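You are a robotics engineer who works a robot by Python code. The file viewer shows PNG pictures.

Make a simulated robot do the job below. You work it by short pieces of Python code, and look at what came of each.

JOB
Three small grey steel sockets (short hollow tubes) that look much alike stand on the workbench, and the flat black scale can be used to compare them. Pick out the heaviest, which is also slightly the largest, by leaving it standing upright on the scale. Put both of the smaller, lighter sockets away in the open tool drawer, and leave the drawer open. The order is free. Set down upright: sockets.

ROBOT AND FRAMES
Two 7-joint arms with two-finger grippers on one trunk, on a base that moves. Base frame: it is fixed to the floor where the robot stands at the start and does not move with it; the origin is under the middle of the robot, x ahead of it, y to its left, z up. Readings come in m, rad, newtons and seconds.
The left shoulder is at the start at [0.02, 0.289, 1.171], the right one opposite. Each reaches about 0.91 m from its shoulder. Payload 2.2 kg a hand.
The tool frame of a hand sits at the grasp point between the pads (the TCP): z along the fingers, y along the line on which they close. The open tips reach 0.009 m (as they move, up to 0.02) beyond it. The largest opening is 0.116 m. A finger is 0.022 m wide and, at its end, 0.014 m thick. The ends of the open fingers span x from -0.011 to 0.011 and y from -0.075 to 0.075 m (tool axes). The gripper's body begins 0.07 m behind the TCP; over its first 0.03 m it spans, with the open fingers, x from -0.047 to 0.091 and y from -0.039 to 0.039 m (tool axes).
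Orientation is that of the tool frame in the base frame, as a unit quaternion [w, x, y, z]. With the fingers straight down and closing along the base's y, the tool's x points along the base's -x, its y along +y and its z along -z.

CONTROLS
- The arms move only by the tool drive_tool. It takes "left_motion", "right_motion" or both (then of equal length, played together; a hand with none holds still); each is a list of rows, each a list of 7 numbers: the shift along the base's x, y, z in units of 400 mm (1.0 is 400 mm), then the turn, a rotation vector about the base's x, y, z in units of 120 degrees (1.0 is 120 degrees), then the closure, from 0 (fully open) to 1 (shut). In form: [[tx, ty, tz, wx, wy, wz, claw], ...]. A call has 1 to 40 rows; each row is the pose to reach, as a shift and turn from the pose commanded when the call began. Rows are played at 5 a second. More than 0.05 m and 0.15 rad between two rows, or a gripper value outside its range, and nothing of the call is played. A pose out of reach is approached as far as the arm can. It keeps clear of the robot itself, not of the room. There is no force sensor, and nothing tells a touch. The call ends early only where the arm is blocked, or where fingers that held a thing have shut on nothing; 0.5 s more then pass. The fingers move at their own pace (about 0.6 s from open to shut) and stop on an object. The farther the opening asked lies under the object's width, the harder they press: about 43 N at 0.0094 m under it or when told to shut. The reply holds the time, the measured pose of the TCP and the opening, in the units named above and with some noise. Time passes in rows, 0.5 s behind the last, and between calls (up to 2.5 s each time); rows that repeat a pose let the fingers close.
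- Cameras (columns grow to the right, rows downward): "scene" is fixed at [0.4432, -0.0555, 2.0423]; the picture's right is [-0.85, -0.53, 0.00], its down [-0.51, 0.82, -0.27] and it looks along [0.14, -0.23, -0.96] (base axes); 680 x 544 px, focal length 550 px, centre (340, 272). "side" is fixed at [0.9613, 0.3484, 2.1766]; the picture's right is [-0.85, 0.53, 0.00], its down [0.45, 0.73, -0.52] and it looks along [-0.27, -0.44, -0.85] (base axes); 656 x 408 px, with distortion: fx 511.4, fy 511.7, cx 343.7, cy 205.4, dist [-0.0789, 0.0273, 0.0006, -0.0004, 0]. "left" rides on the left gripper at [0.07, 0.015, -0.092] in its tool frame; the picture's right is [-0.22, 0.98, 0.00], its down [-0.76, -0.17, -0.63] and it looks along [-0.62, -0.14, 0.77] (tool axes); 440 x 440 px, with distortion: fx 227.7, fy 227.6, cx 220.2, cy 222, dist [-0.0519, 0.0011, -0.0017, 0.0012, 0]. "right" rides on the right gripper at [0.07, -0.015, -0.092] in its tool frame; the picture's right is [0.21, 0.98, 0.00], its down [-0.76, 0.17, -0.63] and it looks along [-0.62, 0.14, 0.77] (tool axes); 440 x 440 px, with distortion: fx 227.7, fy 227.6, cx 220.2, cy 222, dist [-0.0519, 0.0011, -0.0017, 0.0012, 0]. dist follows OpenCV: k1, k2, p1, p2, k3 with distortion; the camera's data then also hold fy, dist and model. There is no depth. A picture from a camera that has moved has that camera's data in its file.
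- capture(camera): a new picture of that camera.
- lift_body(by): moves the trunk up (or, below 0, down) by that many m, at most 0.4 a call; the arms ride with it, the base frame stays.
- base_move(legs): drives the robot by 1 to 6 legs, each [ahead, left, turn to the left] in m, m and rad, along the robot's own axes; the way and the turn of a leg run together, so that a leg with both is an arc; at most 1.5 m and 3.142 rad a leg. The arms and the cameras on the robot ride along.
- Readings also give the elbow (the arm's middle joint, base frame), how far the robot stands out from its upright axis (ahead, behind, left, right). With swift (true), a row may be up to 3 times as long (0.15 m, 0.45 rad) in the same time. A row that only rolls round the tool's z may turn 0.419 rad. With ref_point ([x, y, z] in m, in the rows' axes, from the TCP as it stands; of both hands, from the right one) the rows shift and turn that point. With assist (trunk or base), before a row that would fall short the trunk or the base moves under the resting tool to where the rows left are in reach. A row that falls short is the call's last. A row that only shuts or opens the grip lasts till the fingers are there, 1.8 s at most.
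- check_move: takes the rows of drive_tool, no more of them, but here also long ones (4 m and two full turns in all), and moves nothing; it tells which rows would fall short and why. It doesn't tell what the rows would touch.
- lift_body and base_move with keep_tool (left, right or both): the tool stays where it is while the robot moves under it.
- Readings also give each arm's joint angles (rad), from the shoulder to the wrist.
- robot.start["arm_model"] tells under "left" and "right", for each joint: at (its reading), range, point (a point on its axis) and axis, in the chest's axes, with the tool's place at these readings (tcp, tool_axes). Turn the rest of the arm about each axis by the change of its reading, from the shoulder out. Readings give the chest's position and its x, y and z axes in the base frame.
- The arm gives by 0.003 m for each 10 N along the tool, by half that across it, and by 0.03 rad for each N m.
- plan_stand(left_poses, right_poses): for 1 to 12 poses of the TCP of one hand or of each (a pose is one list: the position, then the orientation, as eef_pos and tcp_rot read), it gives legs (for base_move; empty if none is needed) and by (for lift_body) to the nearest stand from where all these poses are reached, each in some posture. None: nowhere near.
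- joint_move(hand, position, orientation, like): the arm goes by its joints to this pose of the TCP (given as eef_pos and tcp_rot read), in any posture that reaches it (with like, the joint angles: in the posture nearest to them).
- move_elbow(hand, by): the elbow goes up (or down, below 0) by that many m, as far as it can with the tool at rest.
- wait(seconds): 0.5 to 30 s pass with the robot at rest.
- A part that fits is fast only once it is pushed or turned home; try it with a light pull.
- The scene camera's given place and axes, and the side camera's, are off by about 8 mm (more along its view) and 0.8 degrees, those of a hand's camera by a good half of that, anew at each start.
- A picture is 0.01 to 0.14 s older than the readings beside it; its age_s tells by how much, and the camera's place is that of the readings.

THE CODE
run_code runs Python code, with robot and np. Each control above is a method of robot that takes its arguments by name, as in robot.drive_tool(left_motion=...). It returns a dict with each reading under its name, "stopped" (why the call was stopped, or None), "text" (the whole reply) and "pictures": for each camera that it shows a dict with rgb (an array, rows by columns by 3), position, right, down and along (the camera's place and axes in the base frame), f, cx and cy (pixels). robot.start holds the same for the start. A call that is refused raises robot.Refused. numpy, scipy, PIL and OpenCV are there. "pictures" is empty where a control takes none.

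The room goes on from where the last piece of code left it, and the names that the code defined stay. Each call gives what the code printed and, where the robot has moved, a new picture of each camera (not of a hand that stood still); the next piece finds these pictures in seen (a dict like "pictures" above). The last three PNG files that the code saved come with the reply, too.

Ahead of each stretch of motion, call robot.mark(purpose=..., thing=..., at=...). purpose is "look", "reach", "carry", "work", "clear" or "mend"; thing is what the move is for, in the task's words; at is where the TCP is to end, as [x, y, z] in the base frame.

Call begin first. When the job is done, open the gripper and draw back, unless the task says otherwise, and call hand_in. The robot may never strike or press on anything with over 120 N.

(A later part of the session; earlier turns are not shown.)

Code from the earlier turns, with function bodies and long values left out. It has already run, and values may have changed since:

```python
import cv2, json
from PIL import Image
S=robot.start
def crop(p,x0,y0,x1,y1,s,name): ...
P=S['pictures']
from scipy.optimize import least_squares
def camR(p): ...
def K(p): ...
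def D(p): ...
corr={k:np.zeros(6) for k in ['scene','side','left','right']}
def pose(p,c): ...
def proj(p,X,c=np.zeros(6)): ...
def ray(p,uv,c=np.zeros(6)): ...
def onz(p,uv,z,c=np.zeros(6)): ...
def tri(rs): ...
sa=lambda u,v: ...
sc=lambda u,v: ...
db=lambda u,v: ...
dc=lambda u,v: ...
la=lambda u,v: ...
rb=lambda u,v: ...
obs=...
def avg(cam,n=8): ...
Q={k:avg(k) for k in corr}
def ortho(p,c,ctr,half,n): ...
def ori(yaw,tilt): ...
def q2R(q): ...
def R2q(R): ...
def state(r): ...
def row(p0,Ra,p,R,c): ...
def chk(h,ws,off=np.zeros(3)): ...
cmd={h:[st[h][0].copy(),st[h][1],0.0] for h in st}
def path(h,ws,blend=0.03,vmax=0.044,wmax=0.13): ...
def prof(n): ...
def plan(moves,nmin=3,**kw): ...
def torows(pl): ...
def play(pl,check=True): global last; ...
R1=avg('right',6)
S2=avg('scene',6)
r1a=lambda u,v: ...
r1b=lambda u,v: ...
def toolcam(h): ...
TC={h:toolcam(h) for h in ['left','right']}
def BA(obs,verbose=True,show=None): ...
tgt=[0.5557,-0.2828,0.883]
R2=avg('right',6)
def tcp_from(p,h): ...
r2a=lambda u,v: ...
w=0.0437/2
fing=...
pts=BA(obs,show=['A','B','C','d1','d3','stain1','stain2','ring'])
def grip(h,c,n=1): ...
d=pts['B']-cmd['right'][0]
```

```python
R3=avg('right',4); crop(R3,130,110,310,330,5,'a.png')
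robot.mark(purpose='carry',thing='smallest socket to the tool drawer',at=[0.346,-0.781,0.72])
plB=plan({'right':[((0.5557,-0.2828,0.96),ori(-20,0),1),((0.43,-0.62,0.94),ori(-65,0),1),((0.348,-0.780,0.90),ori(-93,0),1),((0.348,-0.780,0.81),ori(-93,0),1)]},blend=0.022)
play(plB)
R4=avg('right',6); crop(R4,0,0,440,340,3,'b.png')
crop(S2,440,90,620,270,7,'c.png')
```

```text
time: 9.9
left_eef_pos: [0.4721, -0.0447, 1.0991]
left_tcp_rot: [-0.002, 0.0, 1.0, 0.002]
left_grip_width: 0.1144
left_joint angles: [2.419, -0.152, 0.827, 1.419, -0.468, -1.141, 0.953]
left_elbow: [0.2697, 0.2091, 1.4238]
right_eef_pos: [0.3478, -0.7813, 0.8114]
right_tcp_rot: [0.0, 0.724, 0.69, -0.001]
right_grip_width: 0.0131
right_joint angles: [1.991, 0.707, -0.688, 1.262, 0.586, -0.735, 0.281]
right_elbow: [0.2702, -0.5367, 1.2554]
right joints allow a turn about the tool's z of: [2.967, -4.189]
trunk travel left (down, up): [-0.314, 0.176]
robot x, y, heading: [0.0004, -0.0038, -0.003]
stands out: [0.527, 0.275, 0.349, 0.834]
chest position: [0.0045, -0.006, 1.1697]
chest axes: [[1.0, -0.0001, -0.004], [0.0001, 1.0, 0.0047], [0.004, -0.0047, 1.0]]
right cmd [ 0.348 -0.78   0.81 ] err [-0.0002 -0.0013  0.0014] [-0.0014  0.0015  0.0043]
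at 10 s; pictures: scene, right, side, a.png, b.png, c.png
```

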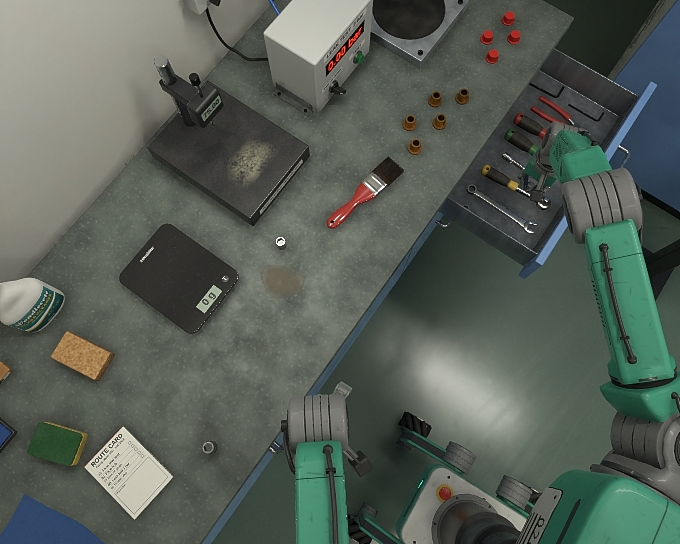

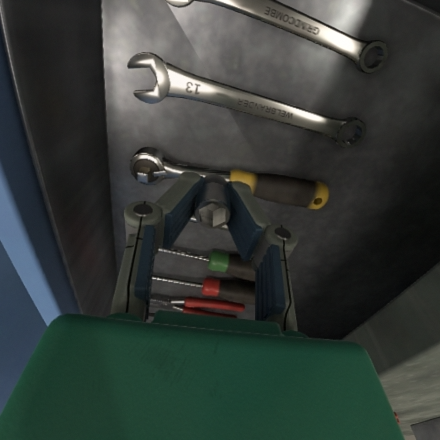

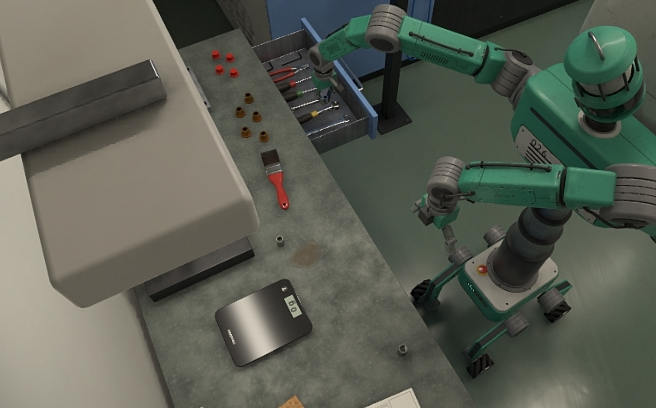

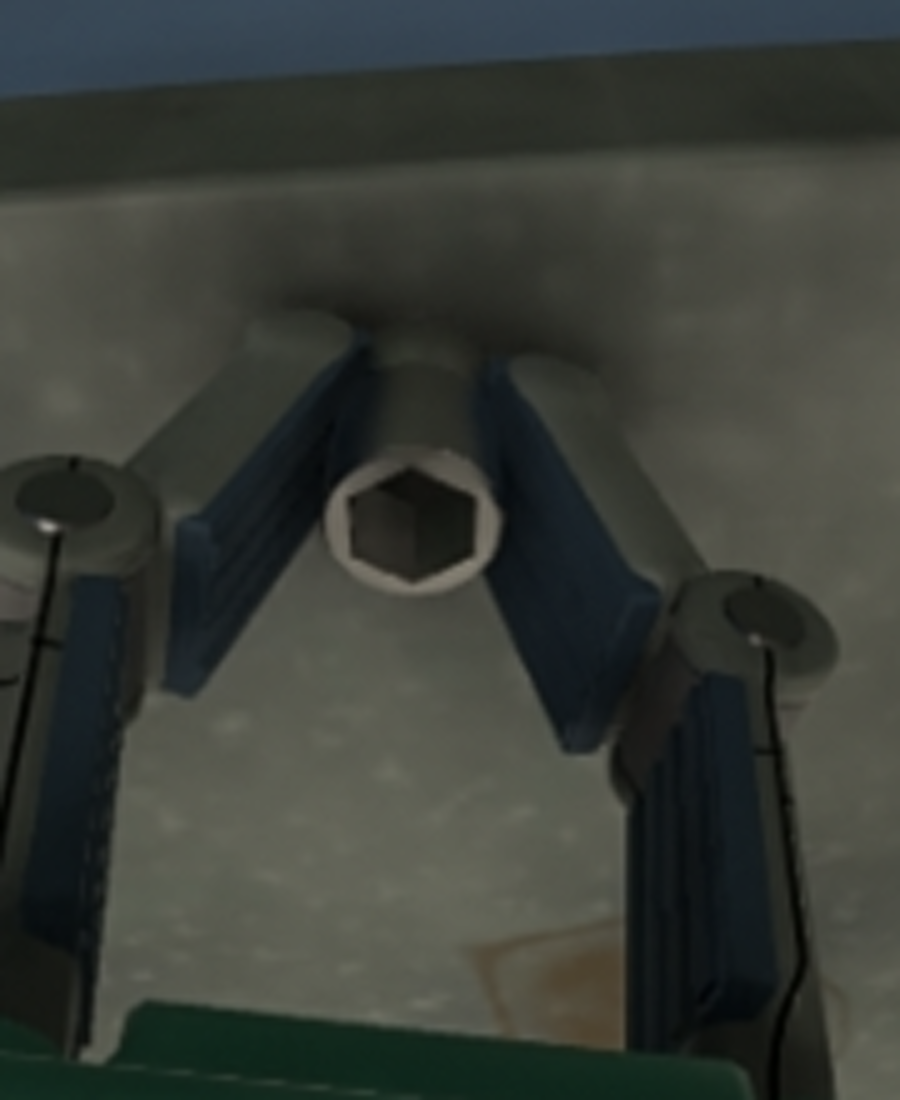

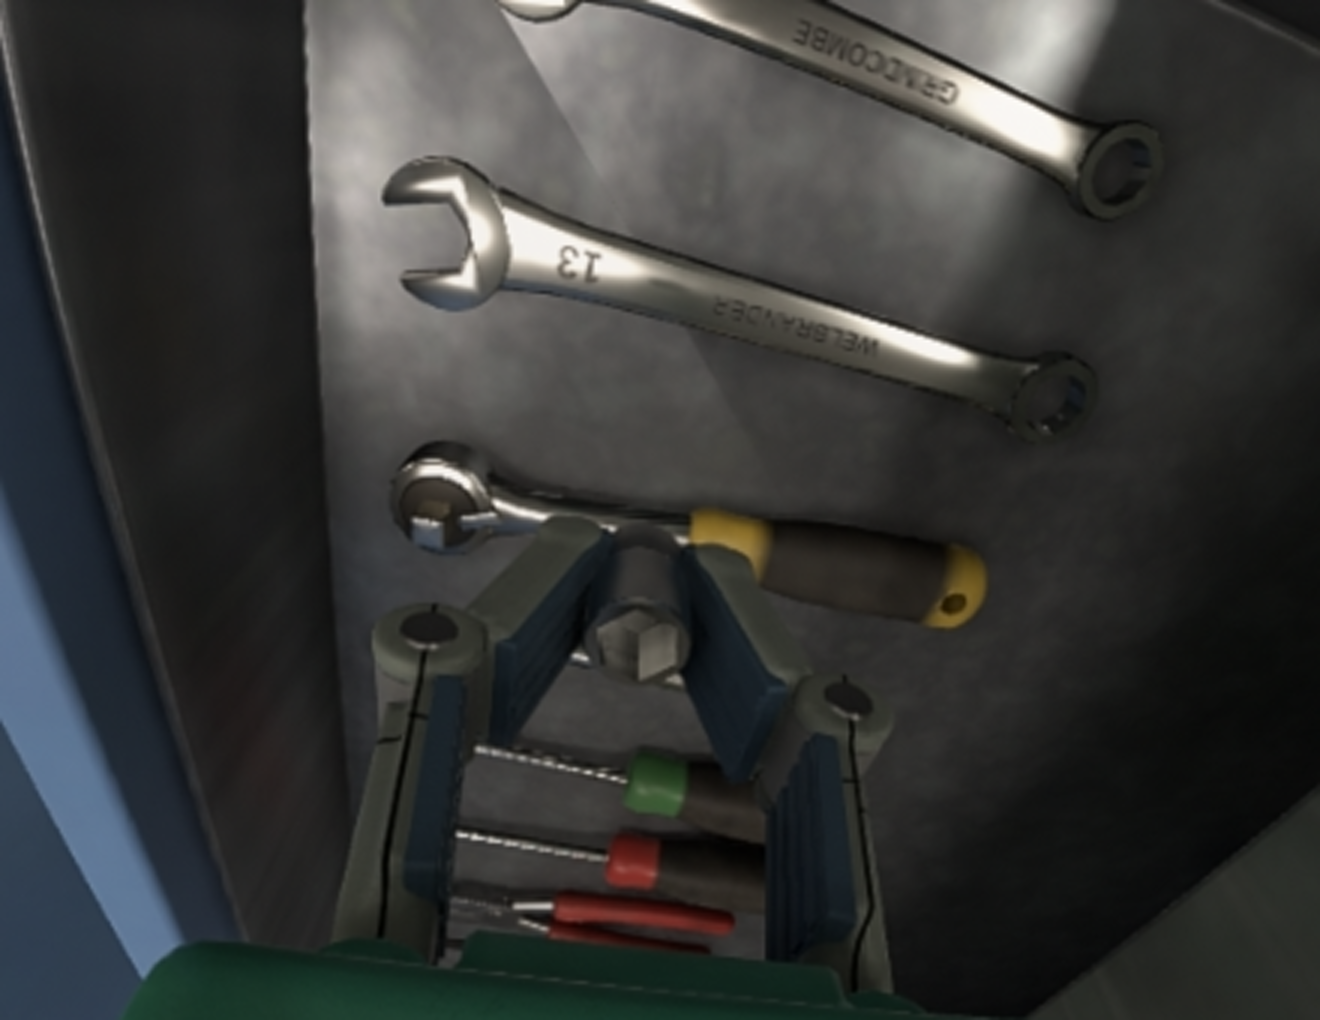

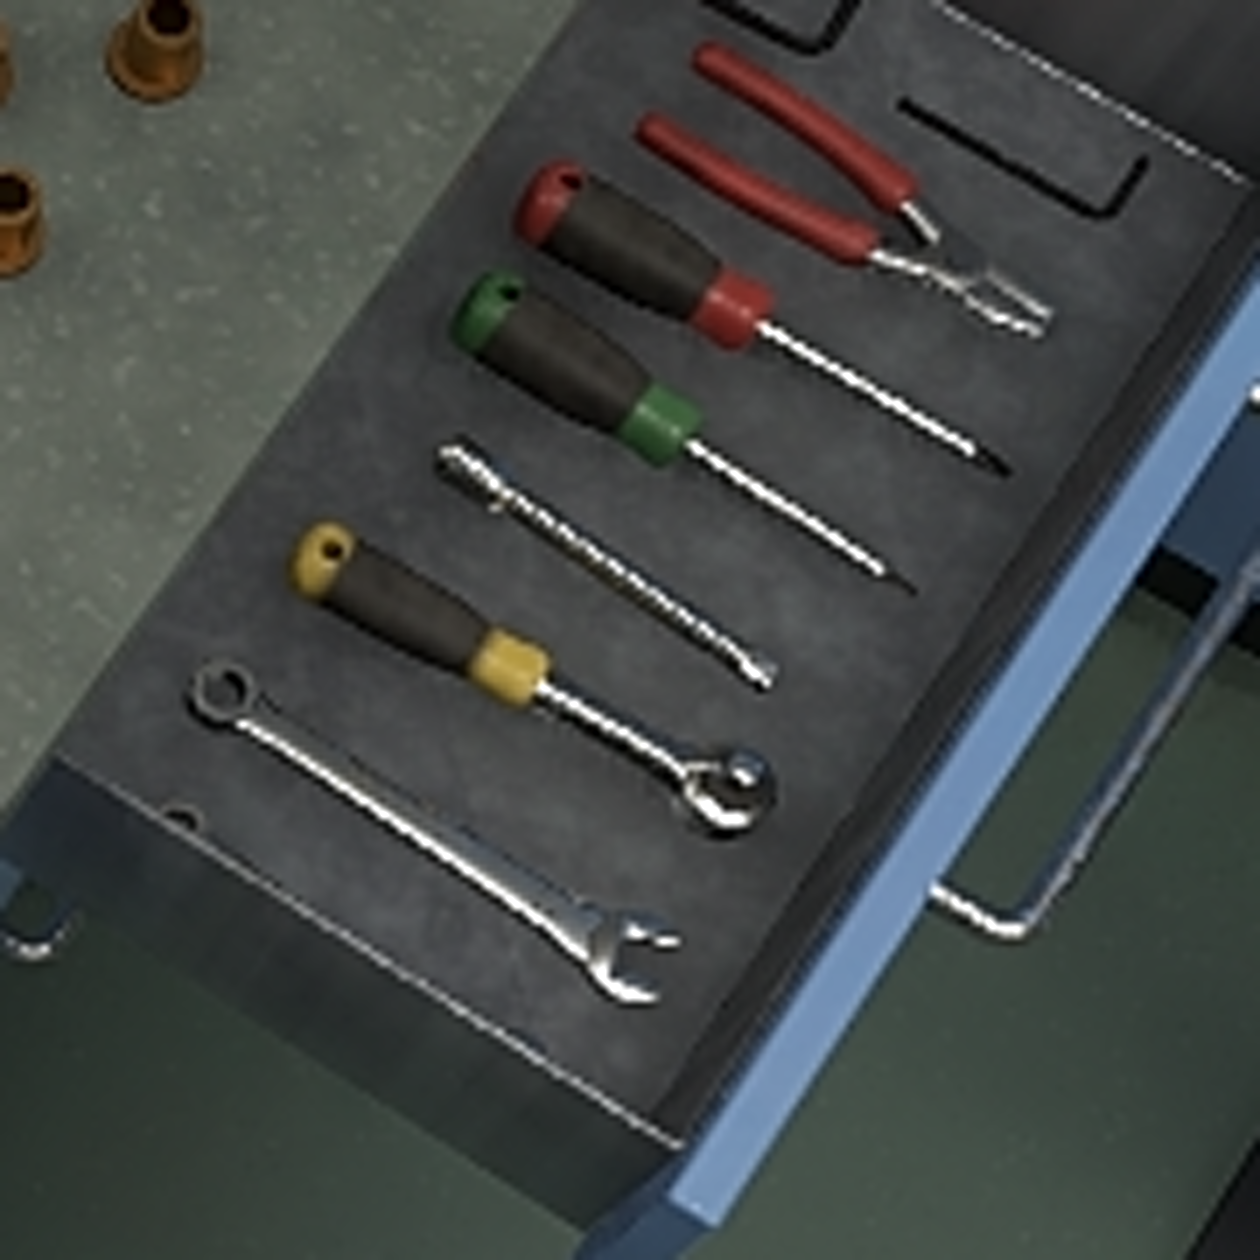

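```python
r4=lambda u,v:('right',R4,(u/3,v/3))
s2=lambda u,v:('scene',P['scene'],(440+u/7,90+v/7))
obs['ring']=[s2(224,688),rb(298,352),r4(1054,399)]
obs['ring2']=[rb(375,352),r4(1121,170)]
obs['yhole']=[s2(332,550),rb(198,331),r4(954,604)]
obs['jaw1']=[s2(682,940),rb(276,39),r4(401,280)]
obs['jaw2']=[s2(657,996),rb(311,37),r4(383,200)]
obs['sq']=[s2(747,766),r4(428,533)]
obs['gcol'].append(r4(657,787)); obs['rcol'].append(r4(633,862))
obs['gsh']=[s2(686,443),r4(626,777),dc(563,463)]
obs['rsh']=[s2(757,323),r4(607,856),dc(528,413)]
pts=BA(obs,show=['A','B','C','d1','d3','stain1','stain2','ring','ring2','yhole','jaw1','jaw2','sq','gcol','gsh','rsh','fl_far','top_near','fr1'])
ims=[ortho(p,corr[k],(0.36,-0.80,0.692),0.14,560) for k,p in [('scene',S2),('right',Q['right']),('right',R4)]]
for im in ims: cv2.circle(im,(int(280+(-0.80+0.780)*2000),int(280+(0.36-0.348)*2000)),18,(255,0,0),1)
Image.fromarray(np.clip(np.hstack(ims)*1.4,0,255).astype(np.uint8)).save('a.png')
crop(np.hstack([np.clip(p['rgb'][160:250,170:260]*1.6,0,255).astype(np.uint8) for p in (R2,R3,R4)]),0,0,270,90,6,'b.png')
```

```text
scene [-0.0021 -0.002   0.0036 -0.0006  0.0018  0.0073]
side [ 0.0003 -0.0055  0.0119 -0.0039 -0.0049  0.0021]
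left [-0.0029 -0.0012 -0.0005  0.0003 -0.0034 -0.003 ]
right [ 0.0044  0.0017 -0.0062  0.0005  0.0004  0.0019]
finger [0.0001 0.0014 0.0002] cost 36.017856469003036
[[-0.0001 -0.     -0.      0.     -0.0003 -0.0003]
 [-0.      0.0002 -0.0005  0.0002 -0.0002 -0.0005]
 [ 0.0002  0.0005  0.0002 -0.0007  0.0003  0.0002]
 [-0.0003 -0.0009  0.      0.0009 -0.0001 -0.0001]
 [ 0.0002 -0.0002 -0.      0.      0.0001  0.0007]]
A [0.649  0.1141 0.8908] [0.0023 0.0017 0.003 ] [0.4, 0.3, 0.2, 0.4]
B [ 0.5545 -0.2824  0.886 ] [0.0013 0.0005 0.0023] [0.3, 0.4, 0.2, 0.7, 1.5, 2.3]
C [ 0.7648 -0.324   0.89  ] [0.0019 0.001  0.0024] [0.3, 0.2, 0.8, 0.4]
d1 [ 0.8366 -0.1669  0.8781] [0.0024 0.0011 0.0025] [0.2, 0.3, 0.5, 0.7]
d3 [ 0.8188 -0.1029  0.8758] [0.0023 0.0012 0.0025] [0.2, 0.1, 0.4, 0.5]
yhole [ 0.4577 -0.817   0.7203] [0.0015 0.0019 0.0033] [0.1, 0.1, 0.2]
gcol [ 0.3763 -0.9349  0.711 ] [0.001  0.0031 0.0036] [0.4, 0.0, 0.7, 0.3]
ring [ 0.4649 -0.7513  0.7064] [0.0014 0.0012 0.0029] [0.8, 0.5, 0.3]
fr1 [ 0.2351 -0.6113  0.8115] [0.002  0.0036 0.0069] [0.0, 0.0]
fl_far [ 0.2222 -1.164   0.6932] [0.0028 0.0083 0.0095] [0.1, 0.1]
top_near [ 0.2531 -0.6443  0.7806] [0.0009 0.0017 0.0045] [0.4, 0.1, 0.4]
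stain1 [ 0.681  -0.2914  0.8574] [0.0018 0.0008 0.0024] [0.7, 0.5, 1.0, 0.8, 1.3]
stain2 [ 0.6703 -0.252   0.857 ] [0.0035 0.0008 0.0034] [0.7, 1.2]
ring2 [ 0.4546 -0.695   0.7041] [0.0018 0.001  0.0036] [0.8, 0.5]
jaw1 [ 0.2762 -0.7517  0.7046] [0.0009 0.0011 0.0032] [0.6, 0.5, 0.4]
jaw2 [ 0.2705 -0.7341  0.6968] [0.001  0.001  0.0034] [1.0, 1.3, 1.3]
sq [ 0.2876 -0.8144  0.7282] [0.0025 0.0051 0.0088] [0.0, 0.5]
gsh [ 0.3626 -0.936   0.7064] [0.001  0.0036 0.004 ] [0.2, 0.3, 0.1]
rsh [ 0.3611 -0.9966  0.7063] [0.0011 0.0036 0.0037] [0.5, 0.3, 0.4]
at 10 s; pictures: a.png, b.png
```

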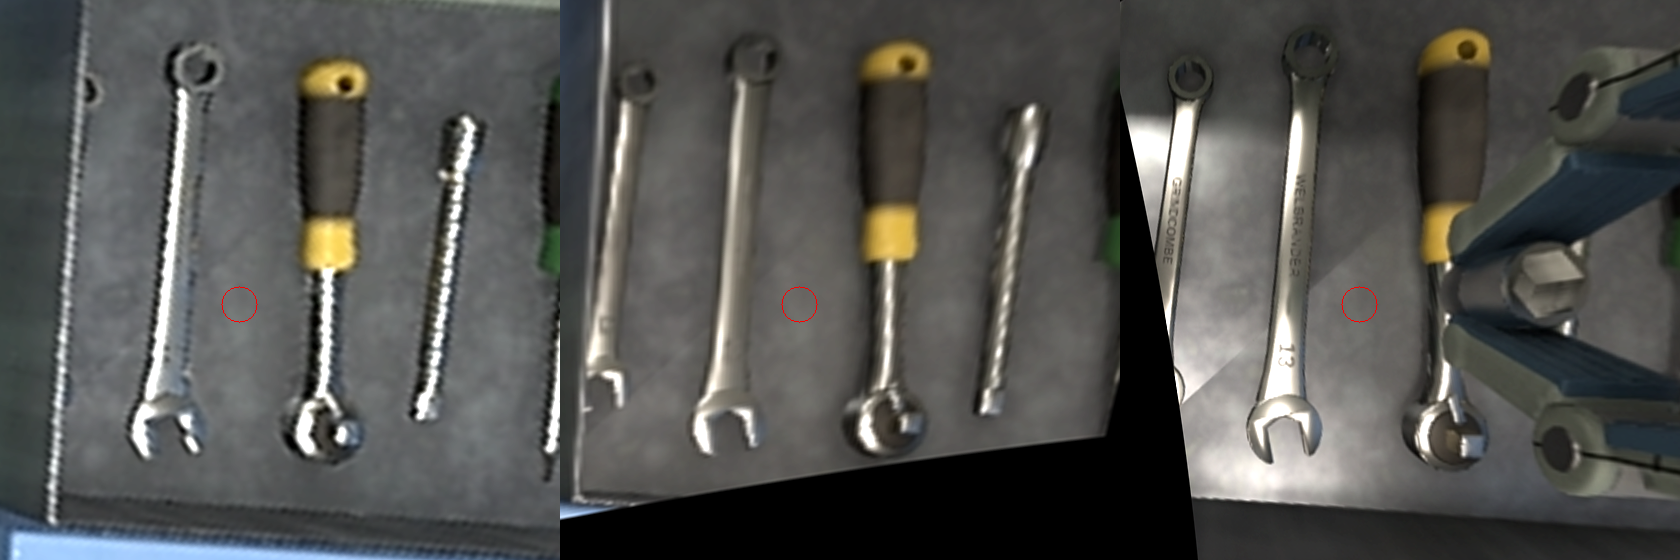

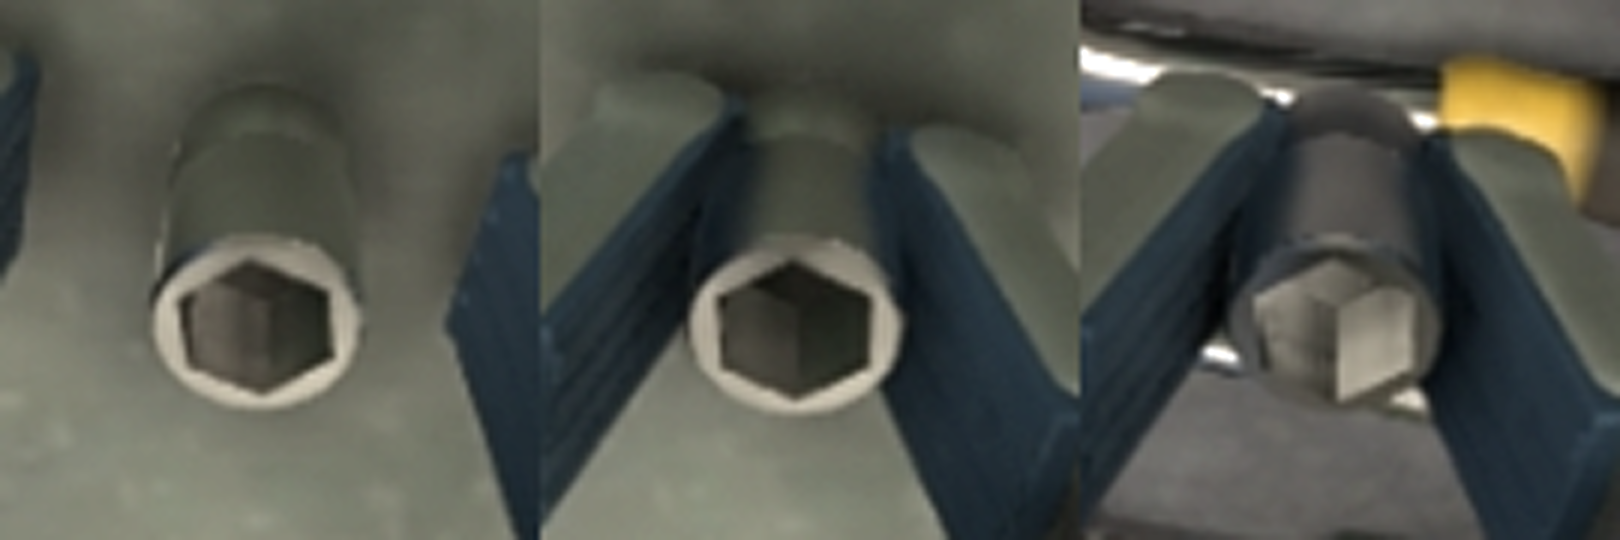

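```python
robot.mark(purpose='carry',thing='smallest socket to the tool drawer',at=[0.344,-0.780,0.722])
play(plan({'right':[((0.344,-0.780,0.731),ori(-93,0),1)]},vmax=0.03))
R5=avg('right',6); crop(R5,0,0,440,340,3,'b.png')
print(tcp_from(R4,'right'),tcp_from(R5,'right'))
```

```text
time: 11.9
left_eef_pos: [0.4721, -0.0448, 1.099]
left_tcp_rot: [-0.002, -0.001, 1.0, 0.002]
left_grip_width: 0.1144
left_joint angles: [2.419, -0.152, 0.827, 1.419, -0.468, -1.141, 0.953]
left_elbow: [0.2718, 0.2123, 1.4237]
right_eef_pos: [0.3432, -0.7804, 0.7327]
right_tcp_rot: [-0.001, 0.724, 0.69, 0.0]
right_grip_width: 0.0131
right_joint angles: [1.758, 0.766, -0.525, 1.131, 0.641, -0.686, 0.267]
right_elbow: [0.2727, -0.55, 1.1896]
right joints allow a turn about the tool's z of: [2.967, -4.014]
trunk travel left (down, up): [-0.314, 0.176]
robot x, y, heading: [0.0004, -0.0038, -0.003]
stands out: [0.527, 0.275, 0.349, 0.834]
chest position: [0.0044, -0.006, 1.1701]
chest axes: [[1.0, 0.0, -0.0039], [0.0, 1.0, 0.0046], [0.0039, -0.0046, 1.0]]
right cmd [ 0.344 -0.78   0.731] err [-0.0008 -0.0004  0.0017] [0.0015 0.0014 0.0043]
[ 0.34757134 -0.78151562  0.81124936] [ 0.34512435 -0.77939923  0.73426707]
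at 12 s; pictures: scene, right, side, b.png
```

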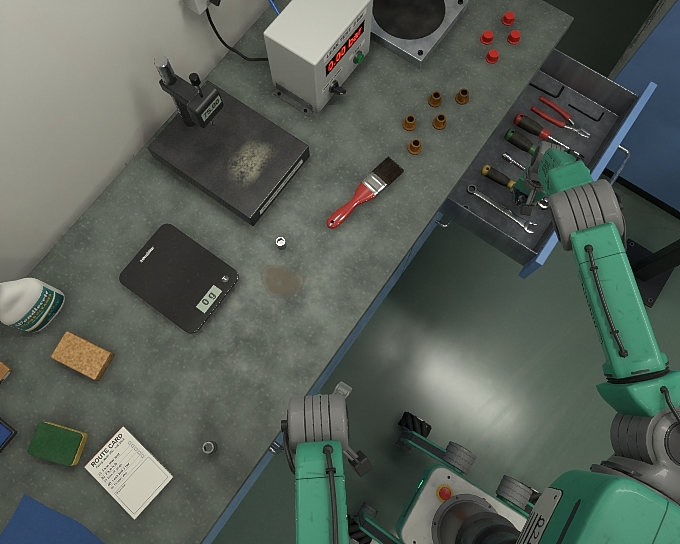

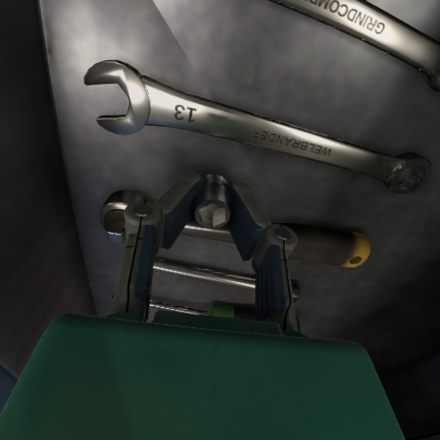

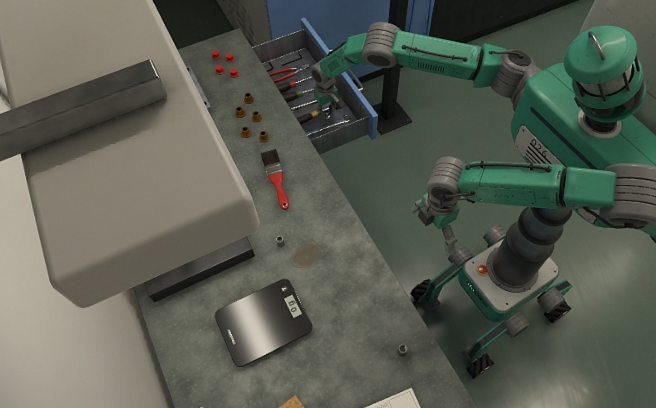

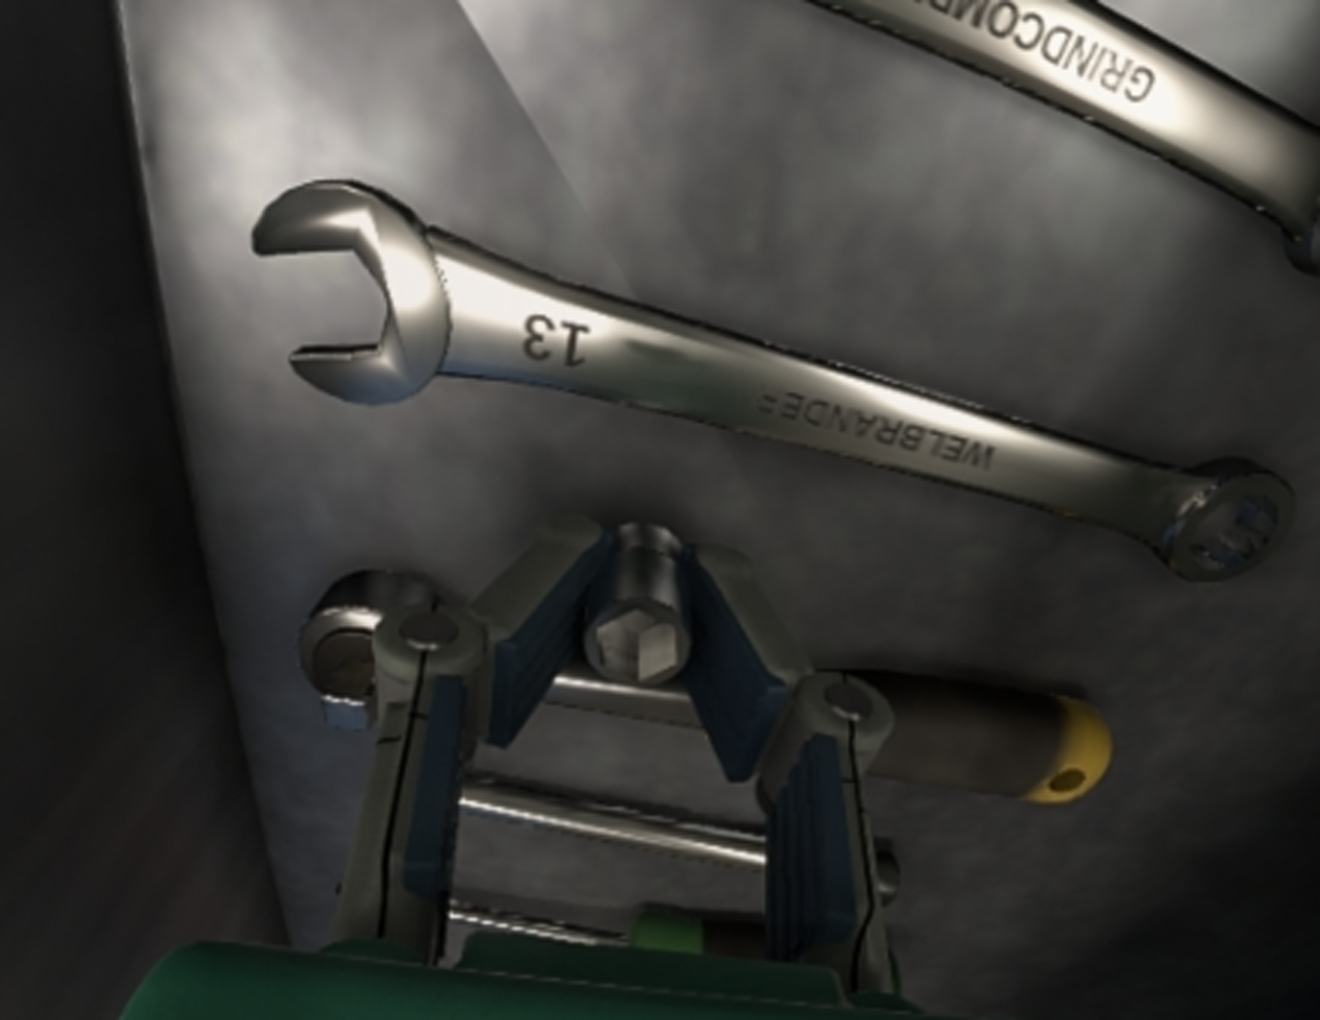

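```python
from scipy.ndimage import gaussian_filter, map_coordinates
def planefit(pa,pb,k,z0,polys,excl_a=[],s1=1.0,s2=6,res=0.0007,name=None):
    # polys: regions in pb's pixels that lie on the plane
    c=corr[k]; H,W=pb['rgb'].shape[:2]
    mb=np.zeros((H,W),np.uint8)
    for q in polys: cv2.fillPoly(mb,[np.int32(q)],1)
    ma=np.ones((H,W),np.uint8)
    for q in excl_a: cv2.fillPoly(ma,[np.int32(q)],0)
    B=np.array([onz(pb,uv,z0,c) for q in polys for uv in q]); lo=B.min(0); hi=B.max(0)
    XX,YY=np.meshgrid(np.arange(lo[0],hi[0],res),np.arange(lo[1],hi[1],res),indexing='ij')
    ga=np.log(pa['rgb'].mean(2)+5); gb=np.log(pb['rgb'].mean(2)+5)
    X0=np.c_[XX.ravel(),YY.ravel(),np.full(XX.size,z0)]
    def samp(g,uv,o=1): return map_coordinates(g.astype(float),[uv[:,1]-.5,uv[:,0]-.5],order=o).reshape(XX.shape)
    uvb=proj(pb,X0,c); M=(samp(mb,uvb)>.99)&(samp(ma,proj(pa,X0,c))>.99)
    Mf=M.astype(float); n1=gaussian_filter(Mf,s1)+1e-9; n2=gaussian_filter(Mf,s2)+1e-9
    def bp(I): 
        J=(gaussian_filter(I*Mf,s1)/n1-gaussian_filter(I*Mf,s2)/n2)*Mf; return J/J[M].std()
    Ib=bp(samp(gb,uvb)); tb=pose(pb,c)[0]
    def Ia(x):
        X=tb+(X0-tb)*((z0+x[0]-tb[2])/(z0-tb[2]))+[x[1],x[2],0]
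        return bp(samp(ga,proj(pa,X,c+np.r_[0,0,0,x[3:6]])))
    def f(x): return np.r_[(Ia(x)-Ib)[M]/5,x[3:6]/0.002]
    best=None
    for dz in (-.006,0,.006):
        A=Ia(np.r_[dz,np.zeros(5)]); cc=cv2.matchTemplate(np.pad(A,8).astype(np.float32),Ib.astype(np.float32),cv2.TM_CCORR)
        i,j=np.unravel_index(cc.argmax(),cc.shape)
        s=least_squares(f,np.r_[dz,(i-8)*res,(j-8)*res,0,0,0],x_scale=0.001,max_nfev=15)
        if best is None or s.cost<best.cost: best=s
    x=best.x; print('z',round(z0+x[0],4),x[1:].round(4),'ncc',round((Ia(x)*Ib)[M].mean(),3),'cam b above plane',round(tb[2]-z0-x[0],4),'baseline',round(pose(pa,c)[0][2]-tb[2],4))
    if name: Image.fromarray(np.clip(np.hstack([Ia(x),Ib])*40+128,0,255).astype(np.uint8)).save(name)
    return z0+x[0]
hand=[[(80,195),(135,160),(290,170),(335,235),(440,290),(440,440),(0,440),(0,240),(80,240)]]
planefit(R1,R2,'right',0.856,[[(30,165),(140,155),(90,205),(95,290),(30,285)],[(280,155),(410,148),(410,320),(325,320),(325,230)]],hand,name='a.png')
hand2=[[(115,205),(125,140),(335,175),(335,235),(440,290),(440,440),(0,440),(0,240)],[(120,45),(160,48),(370,113),(370,152),(125,108)],[(160,0),(300,0),(392,38),(385,80),(160,12)]]
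planefit(R4,R5,'right',0.696,[[(55,5),(240,5),(420,95),(420,145),(150,68),(120,50),(60,60)],[(70,140),(150,140),(380,185),(380,220),(270,212),(245,175),(180,165),(150,185),(80,182)]],hand2,s1=1.5,s2=8,name='b.png')
planefit(R4,R5,'right',0.700,[[(168,98),(202,102),(202,128),(168,124)],[(250,127),(335,143),(335,160),(250,143)],[(300,0),(340,0),(390,22),(384,38)]],s1=0.7,s2=3)
r5=lambda u,v:('right',R5,(u/3,v/3))
obs['ring'].append(r5(1235,526)); obs['yhole'].append(r5(1067,781)); obs['jaw1'].append(r5(289,359)); obs['jaw2']=[r4(383,200),r5(253,249)]
pts=BA(obs,show=['A','B','C','d1','d3','stain1','stain2','ring','ring2','yhole','jaw1','jaw2','gsh'])
```

```text
z 0.8585 [-0.0021 -0.0008 -0.0009 -0.0006  0.0029] ncc 0.93 cam b above plane 0.124 baseline 0.0638
z 0.6961 [-0.001  -0.002  -0.0007  0.0004  0.0006] ncc 0.871 cam b above plane 0.1363 baseline 0.0769
z 0.7054 [-0.001  -0.0023 -0.0001 -0.0001  0.0002] ncc 0.887 cam b above plane 0.127 baseline 0.0769
scene [-0.0019 -0.0013  0.006  -0.0001  0.0013  0.008 ]
side [-0.0002 -0.0052  0.0139 -0.0044 -0.0048  0.0026]
left [-0.003  -0.0012  0.0009  0.0008 -0.0034 -0.0029]
right [ 0.0043  0.0017 -0.0046  0.001   0.001   0.0017]
finger [-0.0001  0.0011  0.0001] cost 36.176643018289866
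[[-0.0001 -0.      0.      0.0001 -0.0003 -0.0003]
 [-0.      0.0002 -0.0004 -0.0002 -0.0005  0.0001]
 [ 0.0002  0.0005  0.0002 -0.0008  0.0002  0.0004]
 [-0.0002 -0.0009 -0.      0.0008 -0.0001 -0.0001]
 [ 0.0005 -0.0006 -0.0007  0.0011  0.001   0.0005]
 [-0.0003  0.0004  0.0007 -0.0005 -0.0005 -0.0007]]
A [0.6496 0.1137 0.8899] [0.0022 0.0018 0.003 ] [0.3, 0.3, 0.1, 0.3]
B [ 0.5552 -0.2825  0.8851] [0.0013 0.0005 0.0022] [0.3, 0.4, 0.1, 0.8, 1.5, 2.2]
C [ 0.7651 -0.324   0.8889] [0.0019 0.001  0.0023] [0.3, 0.2, 0.9, 0.4]
d1 [ 0.837  -0.1671  0.877 ] [0.0023 0.0011 0.0024] [0.2, 0.3, 0.5, 0.8]
d3 [ 0.8192 -0.1031  0.8747] [0.0023 0.0012 0.0025] [0.2, 0.1, 0.4, 0.5]
yhole [ 0.4581 -0.8166  0.7195] [0.0012 0.0015 0.0024] [0.3, 0.1, 1.4, 1.0]
ring [ 0.4648 -0.7506  0.7069] [0.0013 0.0011 0.0024] [0.9, 0.5, 2.2, 1.9]
stain1 [ 0.6815 -0.2915  0.8564] [0.0018 0.0008 0.0023] [0.7, 0.6, 1.0, 0.8, 1.2]
stain2 [ 0.6709 -0.2521  0.8559] [0.0035 0.0008 0.0033] [0.7, 1.1]
ring2 [ 0.4555 -0.6947  0.7022] [0.0017 0.001  0.0035] [0.8, 2.4]
jaw1 [ 0.2766 -0.7511  0.7033] [0.0009 0.001  0.0026] [0.5, 0.5, 2.4, 2.0]
jaw2 [ 0.2725 -0.7337  0.7022] [0.0017 0.001  0.004 ] [1.7, 1.7]
gsh [ 0.3632 -0.9348  0.7059] [0.0009 0.0036 0.0039] [0.3, 1.0, 0.1]
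at 12 s; pictures: a.png, b.png
```

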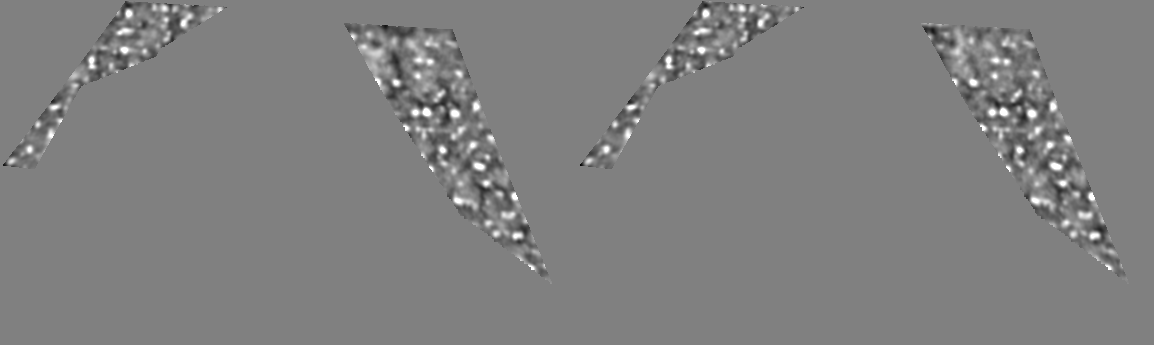

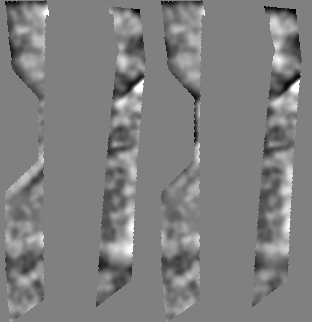

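```python
play(plan({'right':[((0.344,-0.780,0.7175),ori(-93,0),1)]},vmax=0.01))
R6=avg('right',6); crop(R6,0,0,440,340,3,'b.png')
print(tcp_from(R6,'right'))
def relmove(pa,pb,k,z,polys):
    # motion of the camera between two near pictures, from a plane at height z in pa's frame
    c=corr[k]; m=np.zeros((440,440),np.uint8)
    for q in polys: cv2.fillPoly(m,[np.int32(q)],1)
    v,u=np.nonzero(m); t,R=pose(pa,c)
    n=cv2.undistortPoints(np.c_[u+.5,v+.5][:,None,:],K(pa),D(pa))[:,0]; d=np.c_[n,np.ones(len(n))]@R.T
    X=t+d*((z-t[2])/d[:,2])[:,None]
    x=np.r_[np.zeros(6)]
    for s1,s2 in [(2.5,8),(0.8,3)]:
        ga,gb=[(lambda g:gaussian_filter(g,s1)-gaussian_filter(g,s2))(np.log(p['rgb'].mean(2)+5)) for p in (pa,pb)]
        a=ga[v,u]; a=a/a.std()
        def f(x):
            uv=proj(pb,X-x[:3],c+np.r_[0,0,0,x[3:]]); b=map_coordinates(gb,[uv[:,1]-.5,uv[:,0]-.5],order=1,mode='nearest')
            return np.r_[(b/b.std()-a)/2,x[3:]/0.003]
        s=least_squares(f,x,x_scale=0.001); x=s.x
    print('moved',(pose(pb,c)[0]+x[:3]-t).round(4),'rot',x[3:].round(4),'rms',round(2*np.sqrt(np.mean(s.fun**2)),2))
txt=[[(168,98),(202,102),(202,128),(168,124)],[(250,127),(335,143),(335,160),(250,143)],[(320,3),(340,3),(390,22),(384,38)]]
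relmove(R5,R6,'right',0.7035,txt)
crop(np.hstack([np.clip(p['rgb'][160:250,170:260]*1.8,0,255).astype(np.uint8) for p in (R3,R5,R6)]),0,0,270,90,6,'a.png')
```

```text
time: 13.1
left_eef_pos: [0.4721, -0.0448, 1.099]
left_tcp_rot: [-0.002, -0.001, 1.0, 0.002]
left_grip_width: 0.1144
left_joint angles: [2.419, -0.152, 0.827, 1.417, -0.468, -1.141, 0.953]
left_elbow: [0.2718, 0.2123, 1.4237]
right_eef_pos: [0.3434, -0.7793, 0.72]
right_tcp_rot: [-0.001, 0.724, 0.69, 0.0]
right_grip_width: 0.0131
right_joint angles: [1.71, 0.775, -0.492, 1.1, 0.646, -0.681, 0.271]
right_elbow: [0.2717, -0.5544, 1.1762]
right joints allow a turn about the tool's z of: [2.967, -4.014]
trunk travel left (down, up): [-0.314, 0.176]
robot x, y, heading: [0.0004, -0.0038, -0.003]
stands out: [0.527, 0.275, 0.349, 0.834]
chest position: [0.0043, -0.0059, 1.1701]
chest axes: [[1.0, 0.0, -0.0039], [0.0, 1.0, 0.0046], [0.0039, -0.0046, 1.0]]
right cmd [ 0.344  -0.78    0.7175] err [-0.0006  0.0007  0.0025] [0.0015 0.0014 0.0043]
[ 0.34424114 -0.78064543  0.7187919 ]
moved [-0.0004  0.0002 -0.0136] rot [ 0.0005 -0.0004  0.0023] rms 0.25
at 13 s; pictures: scene, right, side, b.png, a.png
```

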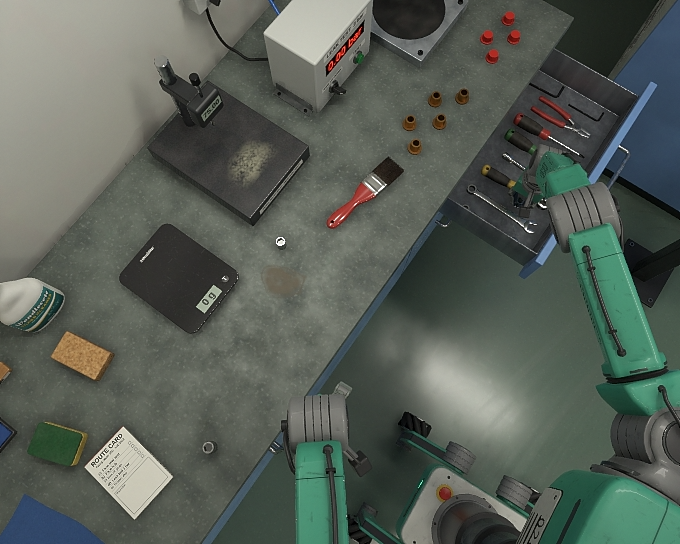

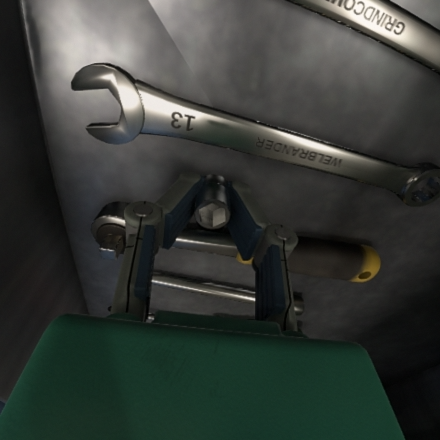

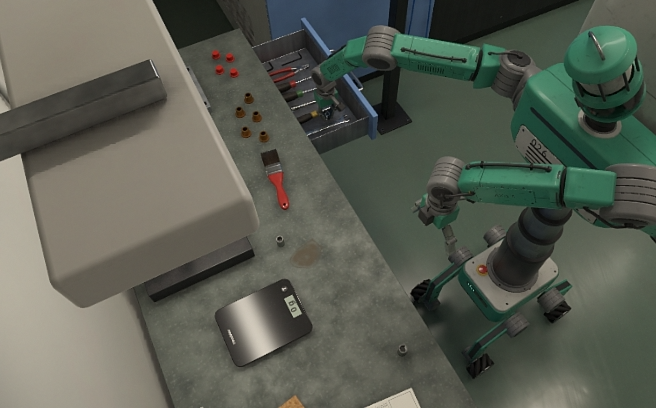

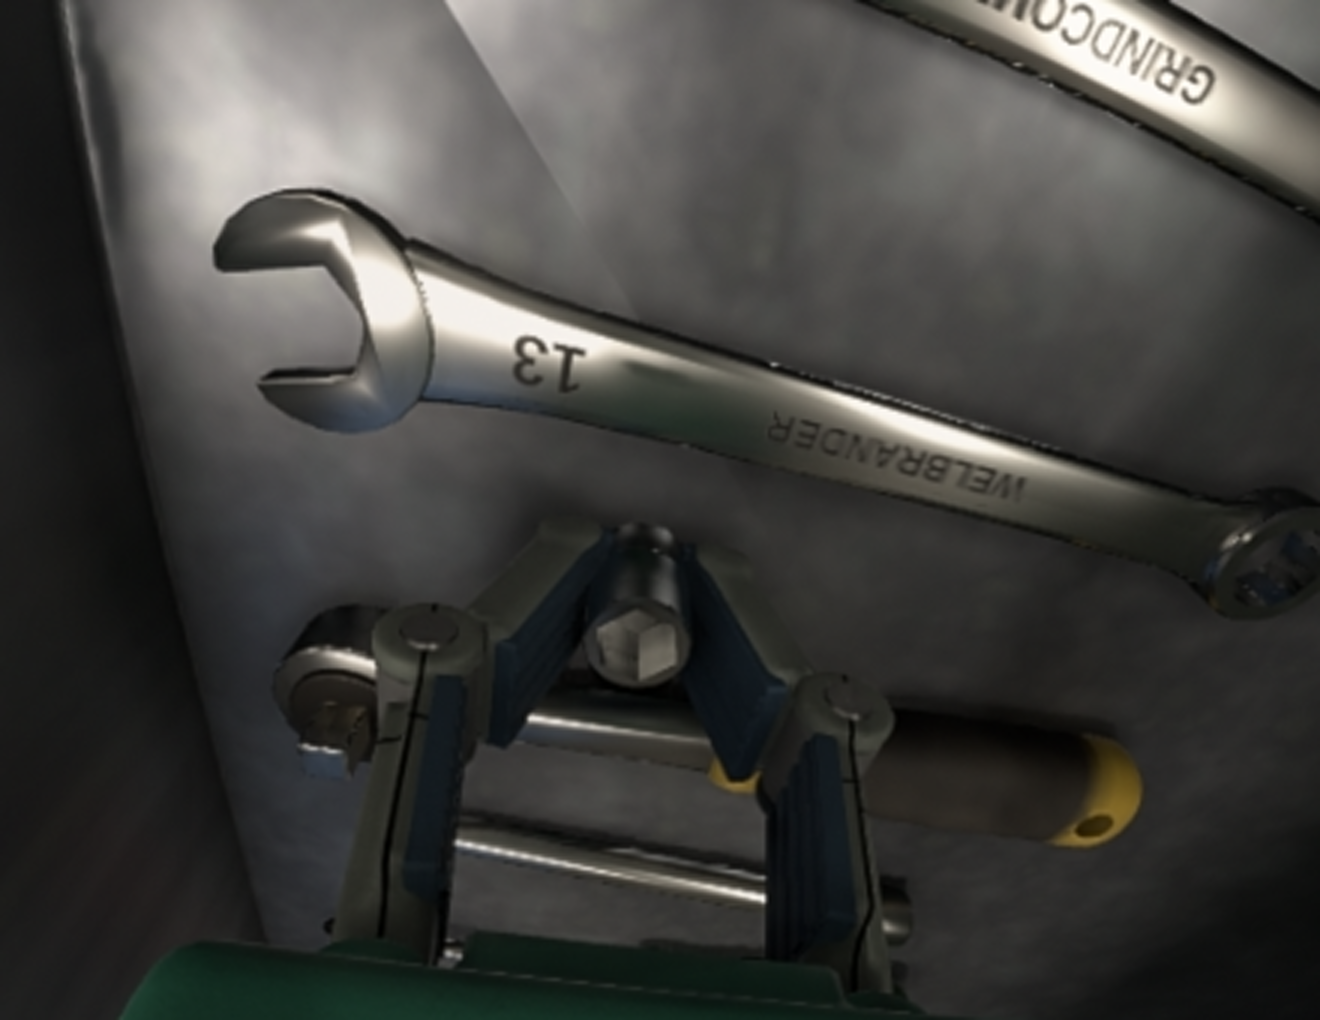

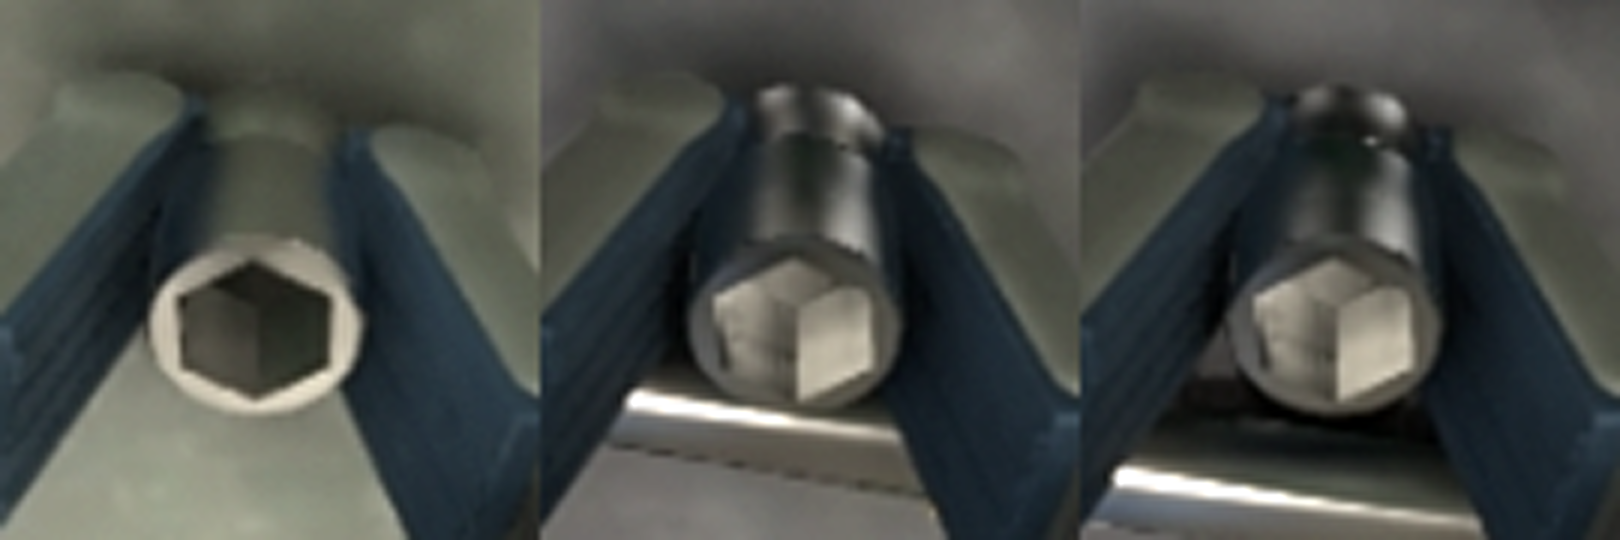

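```python
play({'right':[(np.array([0.344,-0.780,0.7145]),ori(-93,0),1)]})
R7=avg('right',6)
txt6=[[(165,106),(200,110),(200,136),(165,132)],[(252,133),(345,154),(345,172),(252,150)],[(335,3),(360,3),(410,22),(402,40)]]
relmove(R6,R7,'right',0.702,txt6)
print(tcp_from(R7,'right'))
crop(np.hstack([np.clip(p['rgb'][160:250,170:260]*1.8,0,255).astype(np.uint8) for p in (R5,R6,R7)]),0,0,270,90,6,'a.png')
```

```text
time: 13.6
left_eef_pos: [0.4717, -0.0442, 1.0993]
left_tcp_rot: [-0.001, -0.001, 1.0, 0.002]
left_grip_width: 0.1144
left_joint angles: [2.419, -0.152, 0.827, 1.417, -0.468, -1.141, 0.953]
left_elbow: [0.2718, 0.2123, 1.4237]
right_eef_pos: [0.3434, -0.7791, 0.7198]
right_tcp_rot: [0.0, 0.724, 0.69, 0.0]
right_grip_width: 0.0131
right_joint angles: [1.707, 0.775, -0.489, 1.098, 0.646, -0.679, 0.271]
right_elbow: [0.2693, -0.555, 1.176]
right joints allow a turn about the tool's z of: [2.967, -4.014]
trunk travel left (down, up): [-0.314, 0.176]
robot x, y, heading: [0.0004, -0.0038, -0.003]
stands out: [0.526, 0.275, 0.35, 0.833]
chest position: [0.0037, -0.0042, 1.1696]
chest axes: [[1.0, 0.0, -0.0035], [0.0, 1.0, 0.0039], [0.0035, -0.0039, 1.0]]
right cmd [ 0.344  -0.78    0.7145] err [-0.0006  0.0009  0.0053] [0.     0.     0.0043]
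moved [-0.0002  0.0003 -0.0004] rot [ 0.      0.0001 -0.0002] rms 0.1
[ 0.34422958 -0.78035146  0.7184968 ]
at 14 s; pictures: scene, side, a.png
```

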